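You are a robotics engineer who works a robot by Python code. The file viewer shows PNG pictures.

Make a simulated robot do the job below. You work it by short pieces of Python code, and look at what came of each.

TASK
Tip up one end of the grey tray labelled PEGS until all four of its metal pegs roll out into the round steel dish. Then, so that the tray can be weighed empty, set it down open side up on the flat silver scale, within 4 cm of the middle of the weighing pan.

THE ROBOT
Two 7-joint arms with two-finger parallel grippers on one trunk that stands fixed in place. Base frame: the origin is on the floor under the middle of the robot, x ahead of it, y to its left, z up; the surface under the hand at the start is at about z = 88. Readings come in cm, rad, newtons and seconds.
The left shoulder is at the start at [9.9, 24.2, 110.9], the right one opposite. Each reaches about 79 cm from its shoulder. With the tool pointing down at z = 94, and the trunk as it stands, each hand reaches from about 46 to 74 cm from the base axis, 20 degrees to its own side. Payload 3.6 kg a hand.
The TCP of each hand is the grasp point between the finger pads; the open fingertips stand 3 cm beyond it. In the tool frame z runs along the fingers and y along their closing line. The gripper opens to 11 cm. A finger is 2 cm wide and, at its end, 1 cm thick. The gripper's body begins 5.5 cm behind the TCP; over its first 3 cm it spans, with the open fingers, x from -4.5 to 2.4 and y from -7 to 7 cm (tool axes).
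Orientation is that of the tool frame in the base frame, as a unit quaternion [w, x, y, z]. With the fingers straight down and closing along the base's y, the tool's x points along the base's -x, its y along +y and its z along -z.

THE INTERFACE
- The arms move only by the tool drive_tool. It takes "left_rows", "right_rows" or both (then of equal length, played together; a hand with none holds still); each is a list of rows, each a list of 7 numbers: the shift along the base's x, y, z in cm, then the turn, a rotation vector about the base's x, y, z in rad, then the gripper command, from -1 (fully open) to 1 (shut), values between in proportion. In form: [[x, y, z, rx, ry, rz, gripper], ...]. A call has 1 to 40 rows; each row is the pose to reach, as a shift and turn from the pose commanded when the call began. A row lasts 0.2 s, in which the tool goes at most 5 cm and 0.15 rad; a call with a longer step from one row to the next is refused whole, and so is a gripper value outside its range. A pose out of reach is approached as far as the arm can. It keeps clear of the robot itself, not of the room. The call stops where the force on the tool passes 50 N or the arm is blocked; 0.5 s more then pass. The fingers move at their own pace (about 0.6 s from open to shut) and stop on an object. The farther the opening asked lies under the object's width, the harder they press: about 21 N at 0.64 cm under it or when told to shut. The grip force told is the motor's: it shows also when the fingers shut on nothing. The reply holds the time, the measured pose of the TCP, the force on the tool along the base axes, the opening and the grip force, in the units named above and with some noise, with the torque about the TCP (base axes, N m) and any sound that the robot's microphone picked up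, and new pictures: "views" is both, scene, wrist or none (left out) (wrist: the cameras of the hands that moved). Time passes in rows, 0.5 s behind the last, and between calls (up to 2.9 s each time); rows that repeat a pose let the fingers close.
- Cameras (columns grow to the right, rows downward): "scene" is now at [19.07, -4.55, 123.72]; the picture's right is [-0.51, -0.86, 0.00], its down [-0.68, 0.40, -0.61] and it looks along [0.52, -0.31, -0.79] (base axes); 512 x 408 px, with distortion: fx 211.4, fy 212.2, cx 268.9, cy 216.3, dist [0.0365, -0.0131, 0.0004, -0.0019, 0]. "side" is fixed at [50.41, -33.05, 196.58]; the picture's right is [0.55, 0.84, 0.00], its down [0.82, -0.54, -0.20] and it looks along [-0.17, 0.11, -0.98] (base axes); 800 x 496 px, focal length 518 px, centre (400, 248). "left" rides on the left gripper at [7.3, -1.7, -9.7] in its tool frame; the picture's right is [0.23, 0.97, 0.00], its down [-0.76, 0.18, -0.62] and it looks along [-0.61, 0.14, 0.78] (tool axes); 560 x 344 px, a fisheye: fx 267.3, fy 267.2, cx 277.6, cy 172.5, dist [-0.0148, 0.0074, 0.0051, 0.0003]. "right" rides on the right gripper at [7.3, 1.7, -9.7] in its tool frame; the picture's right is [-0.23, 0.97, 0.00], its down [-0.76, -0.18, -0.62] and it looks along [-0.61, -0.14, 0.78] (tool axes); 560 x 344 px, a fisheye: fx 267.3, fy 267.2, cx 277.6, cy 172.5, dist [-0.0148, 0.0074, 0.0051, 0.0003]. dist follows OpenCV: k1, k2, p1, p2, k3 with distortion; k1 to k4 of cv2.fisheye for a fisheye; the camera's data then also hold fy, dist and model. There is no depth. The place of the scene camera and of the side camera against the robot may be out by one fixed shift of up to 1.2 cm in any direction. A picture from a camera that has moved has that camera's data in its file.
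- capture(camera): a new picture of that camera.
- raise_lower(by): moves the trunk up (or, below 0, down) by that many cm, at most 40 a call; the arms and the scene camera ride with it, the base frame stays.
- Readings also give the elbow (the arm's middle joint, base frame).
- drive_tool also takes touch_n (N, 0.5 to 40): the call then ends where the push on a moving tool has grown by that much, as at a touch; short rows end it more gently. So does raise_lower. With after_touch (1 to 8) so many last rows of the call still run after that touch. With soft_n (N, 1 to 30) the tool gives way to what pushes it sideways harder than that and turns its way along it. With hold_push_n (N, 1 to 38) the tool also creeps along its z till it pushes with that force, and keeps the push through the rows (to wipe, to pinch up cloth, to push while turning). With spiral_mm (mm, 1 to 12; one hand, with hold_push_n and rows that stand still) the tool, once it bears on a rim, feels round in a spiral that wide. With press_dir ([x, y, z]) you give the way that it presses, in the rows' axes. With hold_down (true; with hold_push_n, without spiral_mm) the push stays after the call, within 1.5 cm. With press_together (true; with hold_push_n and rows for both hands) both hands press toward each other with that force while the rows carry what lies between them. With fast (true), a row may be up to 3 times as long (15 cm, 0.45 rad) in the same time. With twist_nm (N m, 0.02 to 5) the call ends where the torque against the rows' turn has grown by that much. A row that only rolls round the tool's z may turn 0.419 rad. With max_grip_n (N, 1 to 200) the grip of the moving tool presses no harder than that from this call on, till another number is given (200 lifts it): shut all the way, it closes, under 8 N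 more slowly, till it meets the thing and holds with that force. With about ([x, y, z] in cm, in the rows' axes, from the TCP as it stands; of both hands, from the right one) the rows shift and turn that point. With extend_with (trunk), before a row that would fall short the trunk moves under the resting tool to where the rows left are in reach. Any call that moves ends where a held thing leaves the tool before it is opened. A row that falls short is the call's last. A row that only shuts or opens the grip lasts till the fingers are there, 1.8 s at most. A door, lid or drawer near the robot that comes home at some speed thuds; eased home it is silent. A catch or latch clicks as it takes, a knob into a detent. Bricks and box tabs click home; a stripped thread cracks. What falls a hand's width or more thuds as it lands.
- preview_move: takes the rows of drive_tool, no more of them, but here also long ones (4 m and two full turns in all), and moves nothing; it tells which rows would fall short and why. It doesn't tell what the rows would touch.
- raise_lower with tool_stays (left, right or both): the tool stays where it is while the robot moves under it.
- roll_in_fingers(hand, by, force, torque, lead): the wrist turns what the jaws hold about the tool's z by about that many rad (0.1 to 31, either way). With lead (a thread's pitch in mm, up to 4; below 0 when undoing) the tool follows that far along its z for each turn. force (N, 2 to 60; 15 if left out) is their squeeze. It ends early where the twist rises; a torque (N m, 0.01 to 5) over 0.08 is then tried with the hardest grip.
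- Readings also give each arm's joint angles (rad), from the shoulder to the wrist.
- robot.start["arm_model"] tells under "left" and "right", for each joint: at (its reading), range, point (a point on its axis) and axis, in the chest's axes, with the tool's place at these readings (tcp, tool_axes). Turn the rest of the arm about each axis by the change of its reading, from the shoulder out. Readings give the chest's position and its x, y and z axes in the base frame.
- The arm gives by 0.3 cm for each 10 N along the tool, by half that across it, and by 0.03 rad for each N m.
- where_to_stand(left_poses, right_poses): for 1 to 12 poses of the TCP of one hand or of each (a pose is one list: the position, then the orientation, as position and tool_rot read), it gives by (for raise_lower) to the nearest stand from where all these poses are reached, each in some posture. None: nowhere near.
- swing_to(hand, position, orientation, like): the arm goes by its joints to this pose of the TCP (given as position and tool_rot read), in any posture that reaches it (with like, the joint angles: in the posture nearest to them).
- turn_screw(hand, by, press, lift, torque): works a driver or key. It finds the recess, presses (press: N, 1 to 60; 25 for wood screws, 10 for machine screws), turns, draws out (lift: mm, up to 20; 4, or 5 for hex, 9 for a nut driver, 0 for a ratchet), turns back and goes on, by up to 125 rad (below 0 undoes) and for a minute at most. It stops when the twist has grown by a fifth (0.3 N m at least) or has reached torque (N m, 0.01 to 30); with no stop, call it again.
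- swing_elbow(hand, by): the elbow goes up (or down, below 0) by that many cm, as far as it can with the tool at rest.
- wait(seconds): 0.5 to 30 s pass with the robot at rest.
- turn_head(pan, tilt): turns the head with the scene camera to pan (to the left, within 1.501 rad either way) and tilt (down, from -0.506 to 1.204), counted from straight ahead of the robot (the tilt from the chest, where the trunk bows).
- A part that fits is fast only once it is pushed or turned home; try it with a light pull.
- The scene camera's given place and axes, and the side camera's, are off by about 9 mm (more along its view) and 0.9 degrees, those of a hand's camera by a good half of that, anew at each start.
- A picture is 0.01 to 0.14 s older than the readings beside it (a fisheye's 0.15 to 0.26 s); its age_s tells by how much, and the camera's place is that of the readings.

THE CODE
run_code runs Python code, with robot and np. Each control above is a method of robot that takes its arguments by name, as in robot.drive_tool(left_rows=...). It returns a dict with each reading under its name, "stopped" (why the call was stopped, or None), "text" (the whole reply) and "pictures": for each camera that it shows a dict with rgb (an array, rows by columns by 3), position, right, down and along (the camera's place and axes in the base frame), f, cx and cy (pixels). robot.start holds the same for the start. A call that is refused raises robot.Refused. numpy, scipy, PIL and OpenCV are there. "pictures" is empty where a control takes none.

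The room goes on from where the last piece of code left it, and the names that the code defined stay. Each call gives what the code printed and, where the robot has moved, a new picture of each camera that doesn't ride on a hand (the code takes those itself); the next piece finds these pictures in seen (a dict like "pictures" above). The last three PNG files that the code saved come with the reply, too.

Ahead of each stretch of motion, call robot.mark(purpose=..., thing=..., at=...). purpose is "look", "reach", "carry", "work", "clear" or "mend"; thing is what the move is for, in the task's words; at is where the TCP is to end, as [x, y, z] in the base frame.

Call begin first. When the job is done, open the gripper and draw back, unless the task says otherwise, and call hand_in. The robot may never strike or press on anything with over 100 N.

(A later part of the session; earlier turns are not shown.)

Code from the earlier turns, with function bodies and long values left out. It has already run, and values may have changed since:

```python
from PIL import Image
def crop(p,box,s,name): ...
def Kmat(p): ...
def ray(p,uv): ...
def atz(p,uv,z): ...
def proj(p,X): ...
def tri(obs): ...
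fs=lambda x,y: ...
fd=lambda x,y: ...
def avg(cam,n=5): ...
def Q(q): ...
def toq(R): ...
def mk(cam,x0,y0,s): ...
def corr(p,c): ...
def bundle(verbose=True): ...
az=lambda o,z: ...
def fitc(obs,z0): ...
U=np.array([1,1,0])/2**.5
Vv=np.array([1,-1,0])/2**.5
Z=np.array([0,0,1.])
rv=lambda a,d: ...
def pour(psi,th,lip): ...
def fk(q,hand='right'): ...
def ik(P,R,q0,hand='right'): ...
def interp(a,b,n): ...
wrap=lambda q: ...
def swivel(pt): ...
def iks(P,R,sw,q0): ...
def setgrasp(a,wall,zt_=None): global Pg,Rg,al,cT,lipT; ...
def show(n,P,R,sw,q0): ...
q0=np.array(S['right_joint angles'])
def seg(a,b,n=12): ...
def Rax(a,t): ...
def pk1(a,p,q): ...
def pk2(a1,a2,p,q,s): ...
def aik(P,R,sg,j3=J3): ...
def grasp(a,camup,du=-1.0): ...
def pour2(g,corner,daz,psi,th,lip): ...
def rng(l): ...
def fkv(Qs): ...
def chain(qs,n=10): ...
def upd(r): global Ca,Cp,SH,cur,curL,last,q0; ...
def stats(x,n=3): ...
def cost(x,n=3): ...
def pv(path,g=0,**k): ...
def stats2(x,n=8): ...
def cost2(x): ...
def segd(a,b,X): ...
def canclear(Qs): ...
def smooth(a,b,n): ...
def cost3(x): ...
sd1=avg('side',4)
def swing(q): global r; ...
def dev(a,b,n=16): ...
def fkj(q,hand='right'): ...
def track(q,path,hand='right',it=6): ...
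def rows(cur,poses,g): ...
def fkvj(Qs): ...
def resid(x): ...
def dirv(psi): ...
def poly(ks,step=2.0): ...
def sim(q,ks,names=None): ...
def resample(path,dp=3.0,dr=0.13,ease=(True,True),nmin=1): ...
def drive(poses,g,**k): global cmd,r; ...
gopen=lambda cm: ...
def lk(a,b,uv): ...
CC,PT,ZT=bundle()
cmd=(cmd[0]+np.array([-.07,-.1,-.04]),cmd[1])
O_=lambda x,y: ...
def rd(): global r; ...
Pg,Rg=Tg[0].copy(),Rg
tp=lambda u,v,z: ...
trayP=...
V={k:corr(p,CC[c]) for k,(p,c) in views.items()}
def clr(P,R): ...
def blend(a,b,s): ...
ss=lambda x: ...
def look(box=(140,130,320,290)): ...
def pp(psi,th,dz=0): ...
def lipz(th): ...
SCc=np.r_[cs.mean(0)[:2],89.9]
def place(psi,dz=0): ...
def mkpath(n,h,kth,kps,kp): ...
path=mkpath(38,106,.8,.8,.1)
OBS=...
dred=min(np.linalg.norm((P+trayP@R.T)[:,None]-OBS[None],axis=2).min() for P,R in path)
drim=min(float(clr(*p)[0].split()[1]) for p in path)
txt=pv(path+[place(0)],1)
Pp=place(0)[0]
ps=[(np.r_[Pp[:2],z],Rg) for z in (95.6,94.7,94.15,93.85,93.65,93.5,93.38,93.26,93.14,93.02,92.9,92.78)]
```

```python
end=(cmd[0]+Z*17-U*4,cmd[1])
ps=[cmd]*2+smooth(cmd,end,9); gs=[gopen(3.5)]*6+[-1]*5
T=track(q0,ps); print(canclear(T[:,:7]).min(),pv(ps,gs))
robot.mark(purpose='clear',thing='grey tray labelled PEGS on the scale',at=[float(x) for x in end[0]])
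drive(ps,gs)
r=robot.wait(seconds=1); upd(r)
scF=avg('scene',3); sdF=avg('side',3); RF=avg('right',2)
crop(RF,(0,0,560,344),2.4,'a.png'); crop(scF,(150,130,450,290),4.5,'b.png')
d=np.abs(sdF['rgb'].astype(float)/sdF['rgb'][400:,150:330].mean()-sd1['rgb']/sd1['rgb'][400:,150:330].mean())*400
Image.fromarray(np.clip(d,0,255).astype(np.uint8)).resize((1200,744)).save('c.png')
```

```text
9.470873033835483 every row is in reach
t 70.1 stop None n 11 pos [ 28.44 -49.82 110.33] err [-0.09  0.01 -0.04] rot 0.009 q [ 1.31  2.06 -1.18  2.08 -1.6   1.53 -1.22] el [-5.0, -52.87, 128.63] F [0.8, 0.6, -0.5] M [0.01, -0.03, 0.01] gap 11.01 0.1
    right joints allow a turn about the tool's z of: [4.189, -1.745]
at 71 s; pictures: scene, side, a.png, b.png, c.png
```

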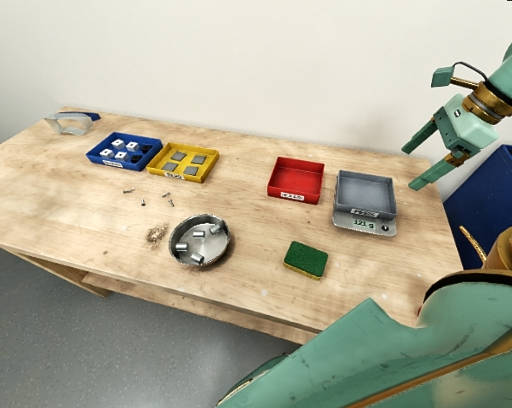

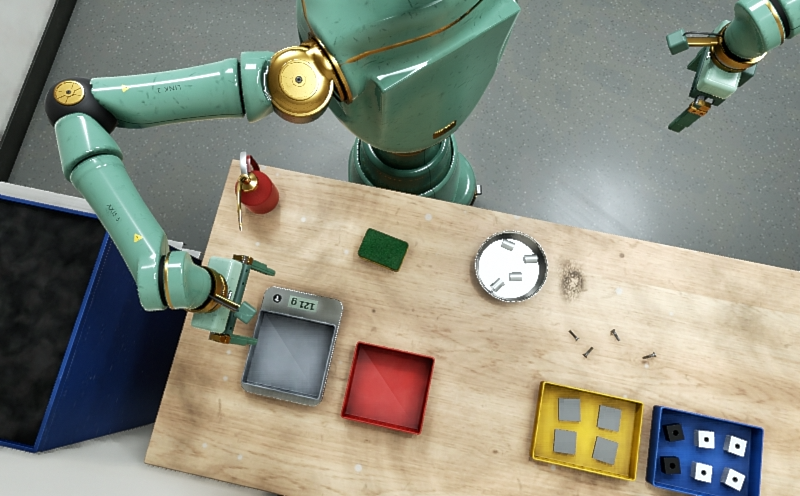

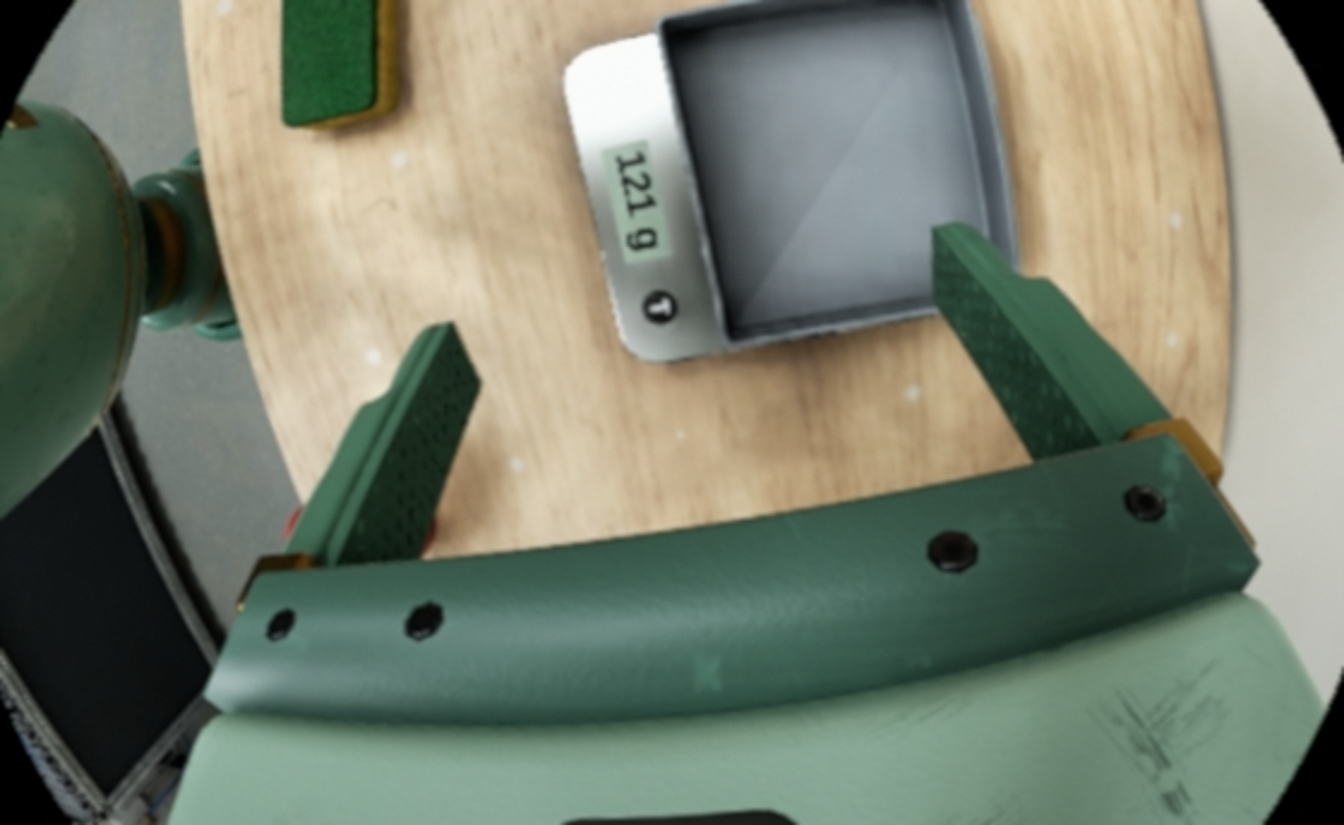

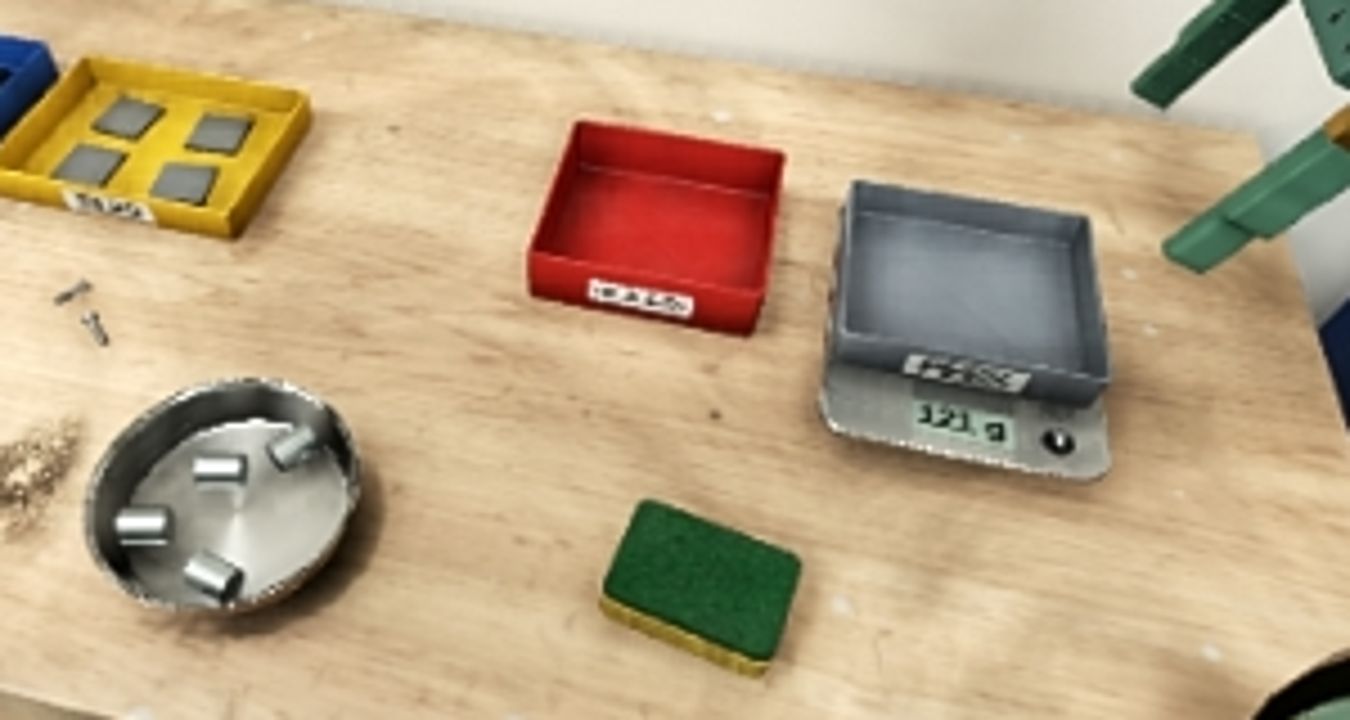

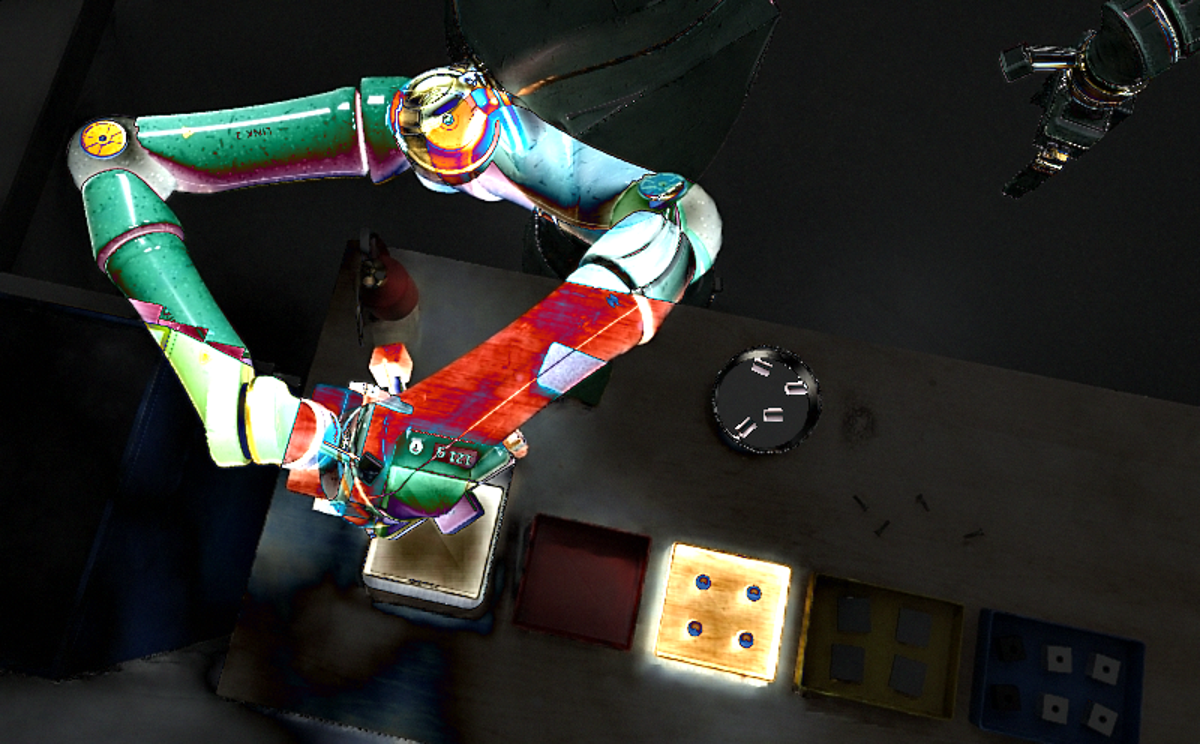

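```python
V['scF']=corr(scF,CC['scene']); W_=mk('scF',150,130,4.5)
c=np.array([az(o,92.5) for o in (W_(852,183),W_(1088,216),W_(1110,381),W_(838,336))]).mean(0); print('scene',(c-SCc)@U,(c-SCc)@Vv)
V['sdF']=corr(sdF,CC['side'])
c=np.array([az(('sdF',p),92.5) for p in ((335.3,324.5),(241.5,382))]).mean(0); print('side',(c-SCc)@U,(c-SCc)@Vv)
crop(sdF,(215,265,365,420),6,'a.png')
```

```text
scene 0.2882307879620531 1.648329130511539
side 0.2981294781734814 1.7280267894677068
at 71 s; pictures: a.png
```

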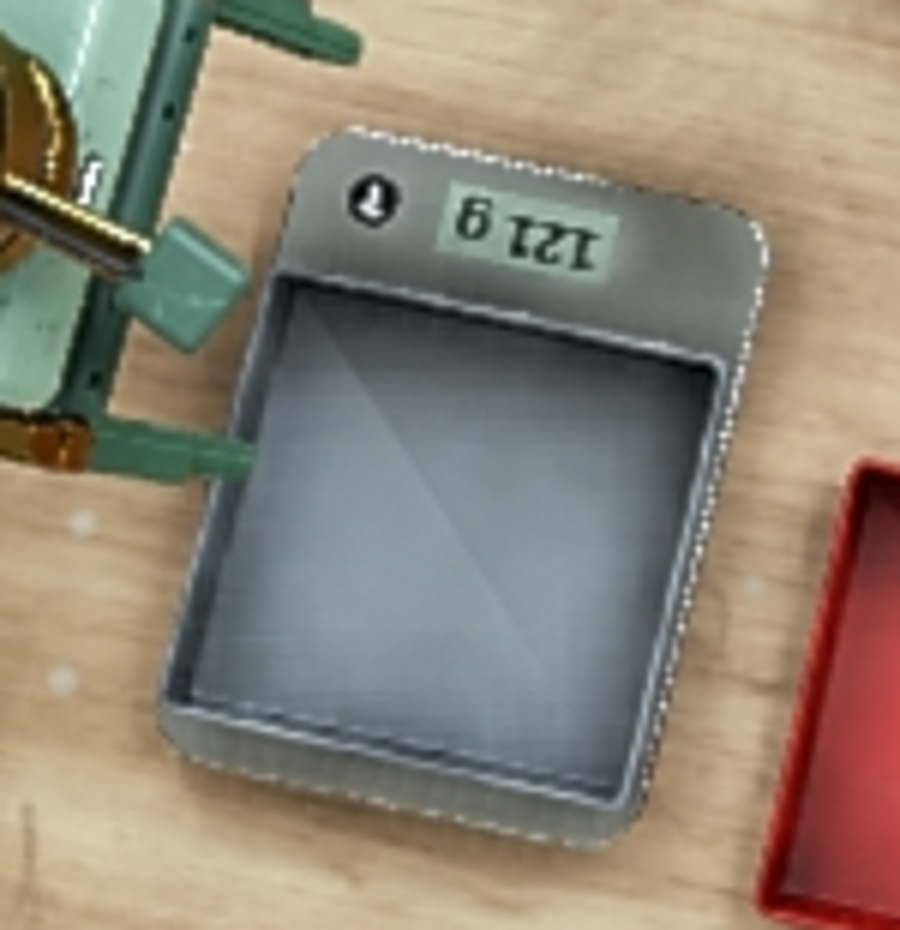

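Request:
hand_in()

```text
Handed in.
```

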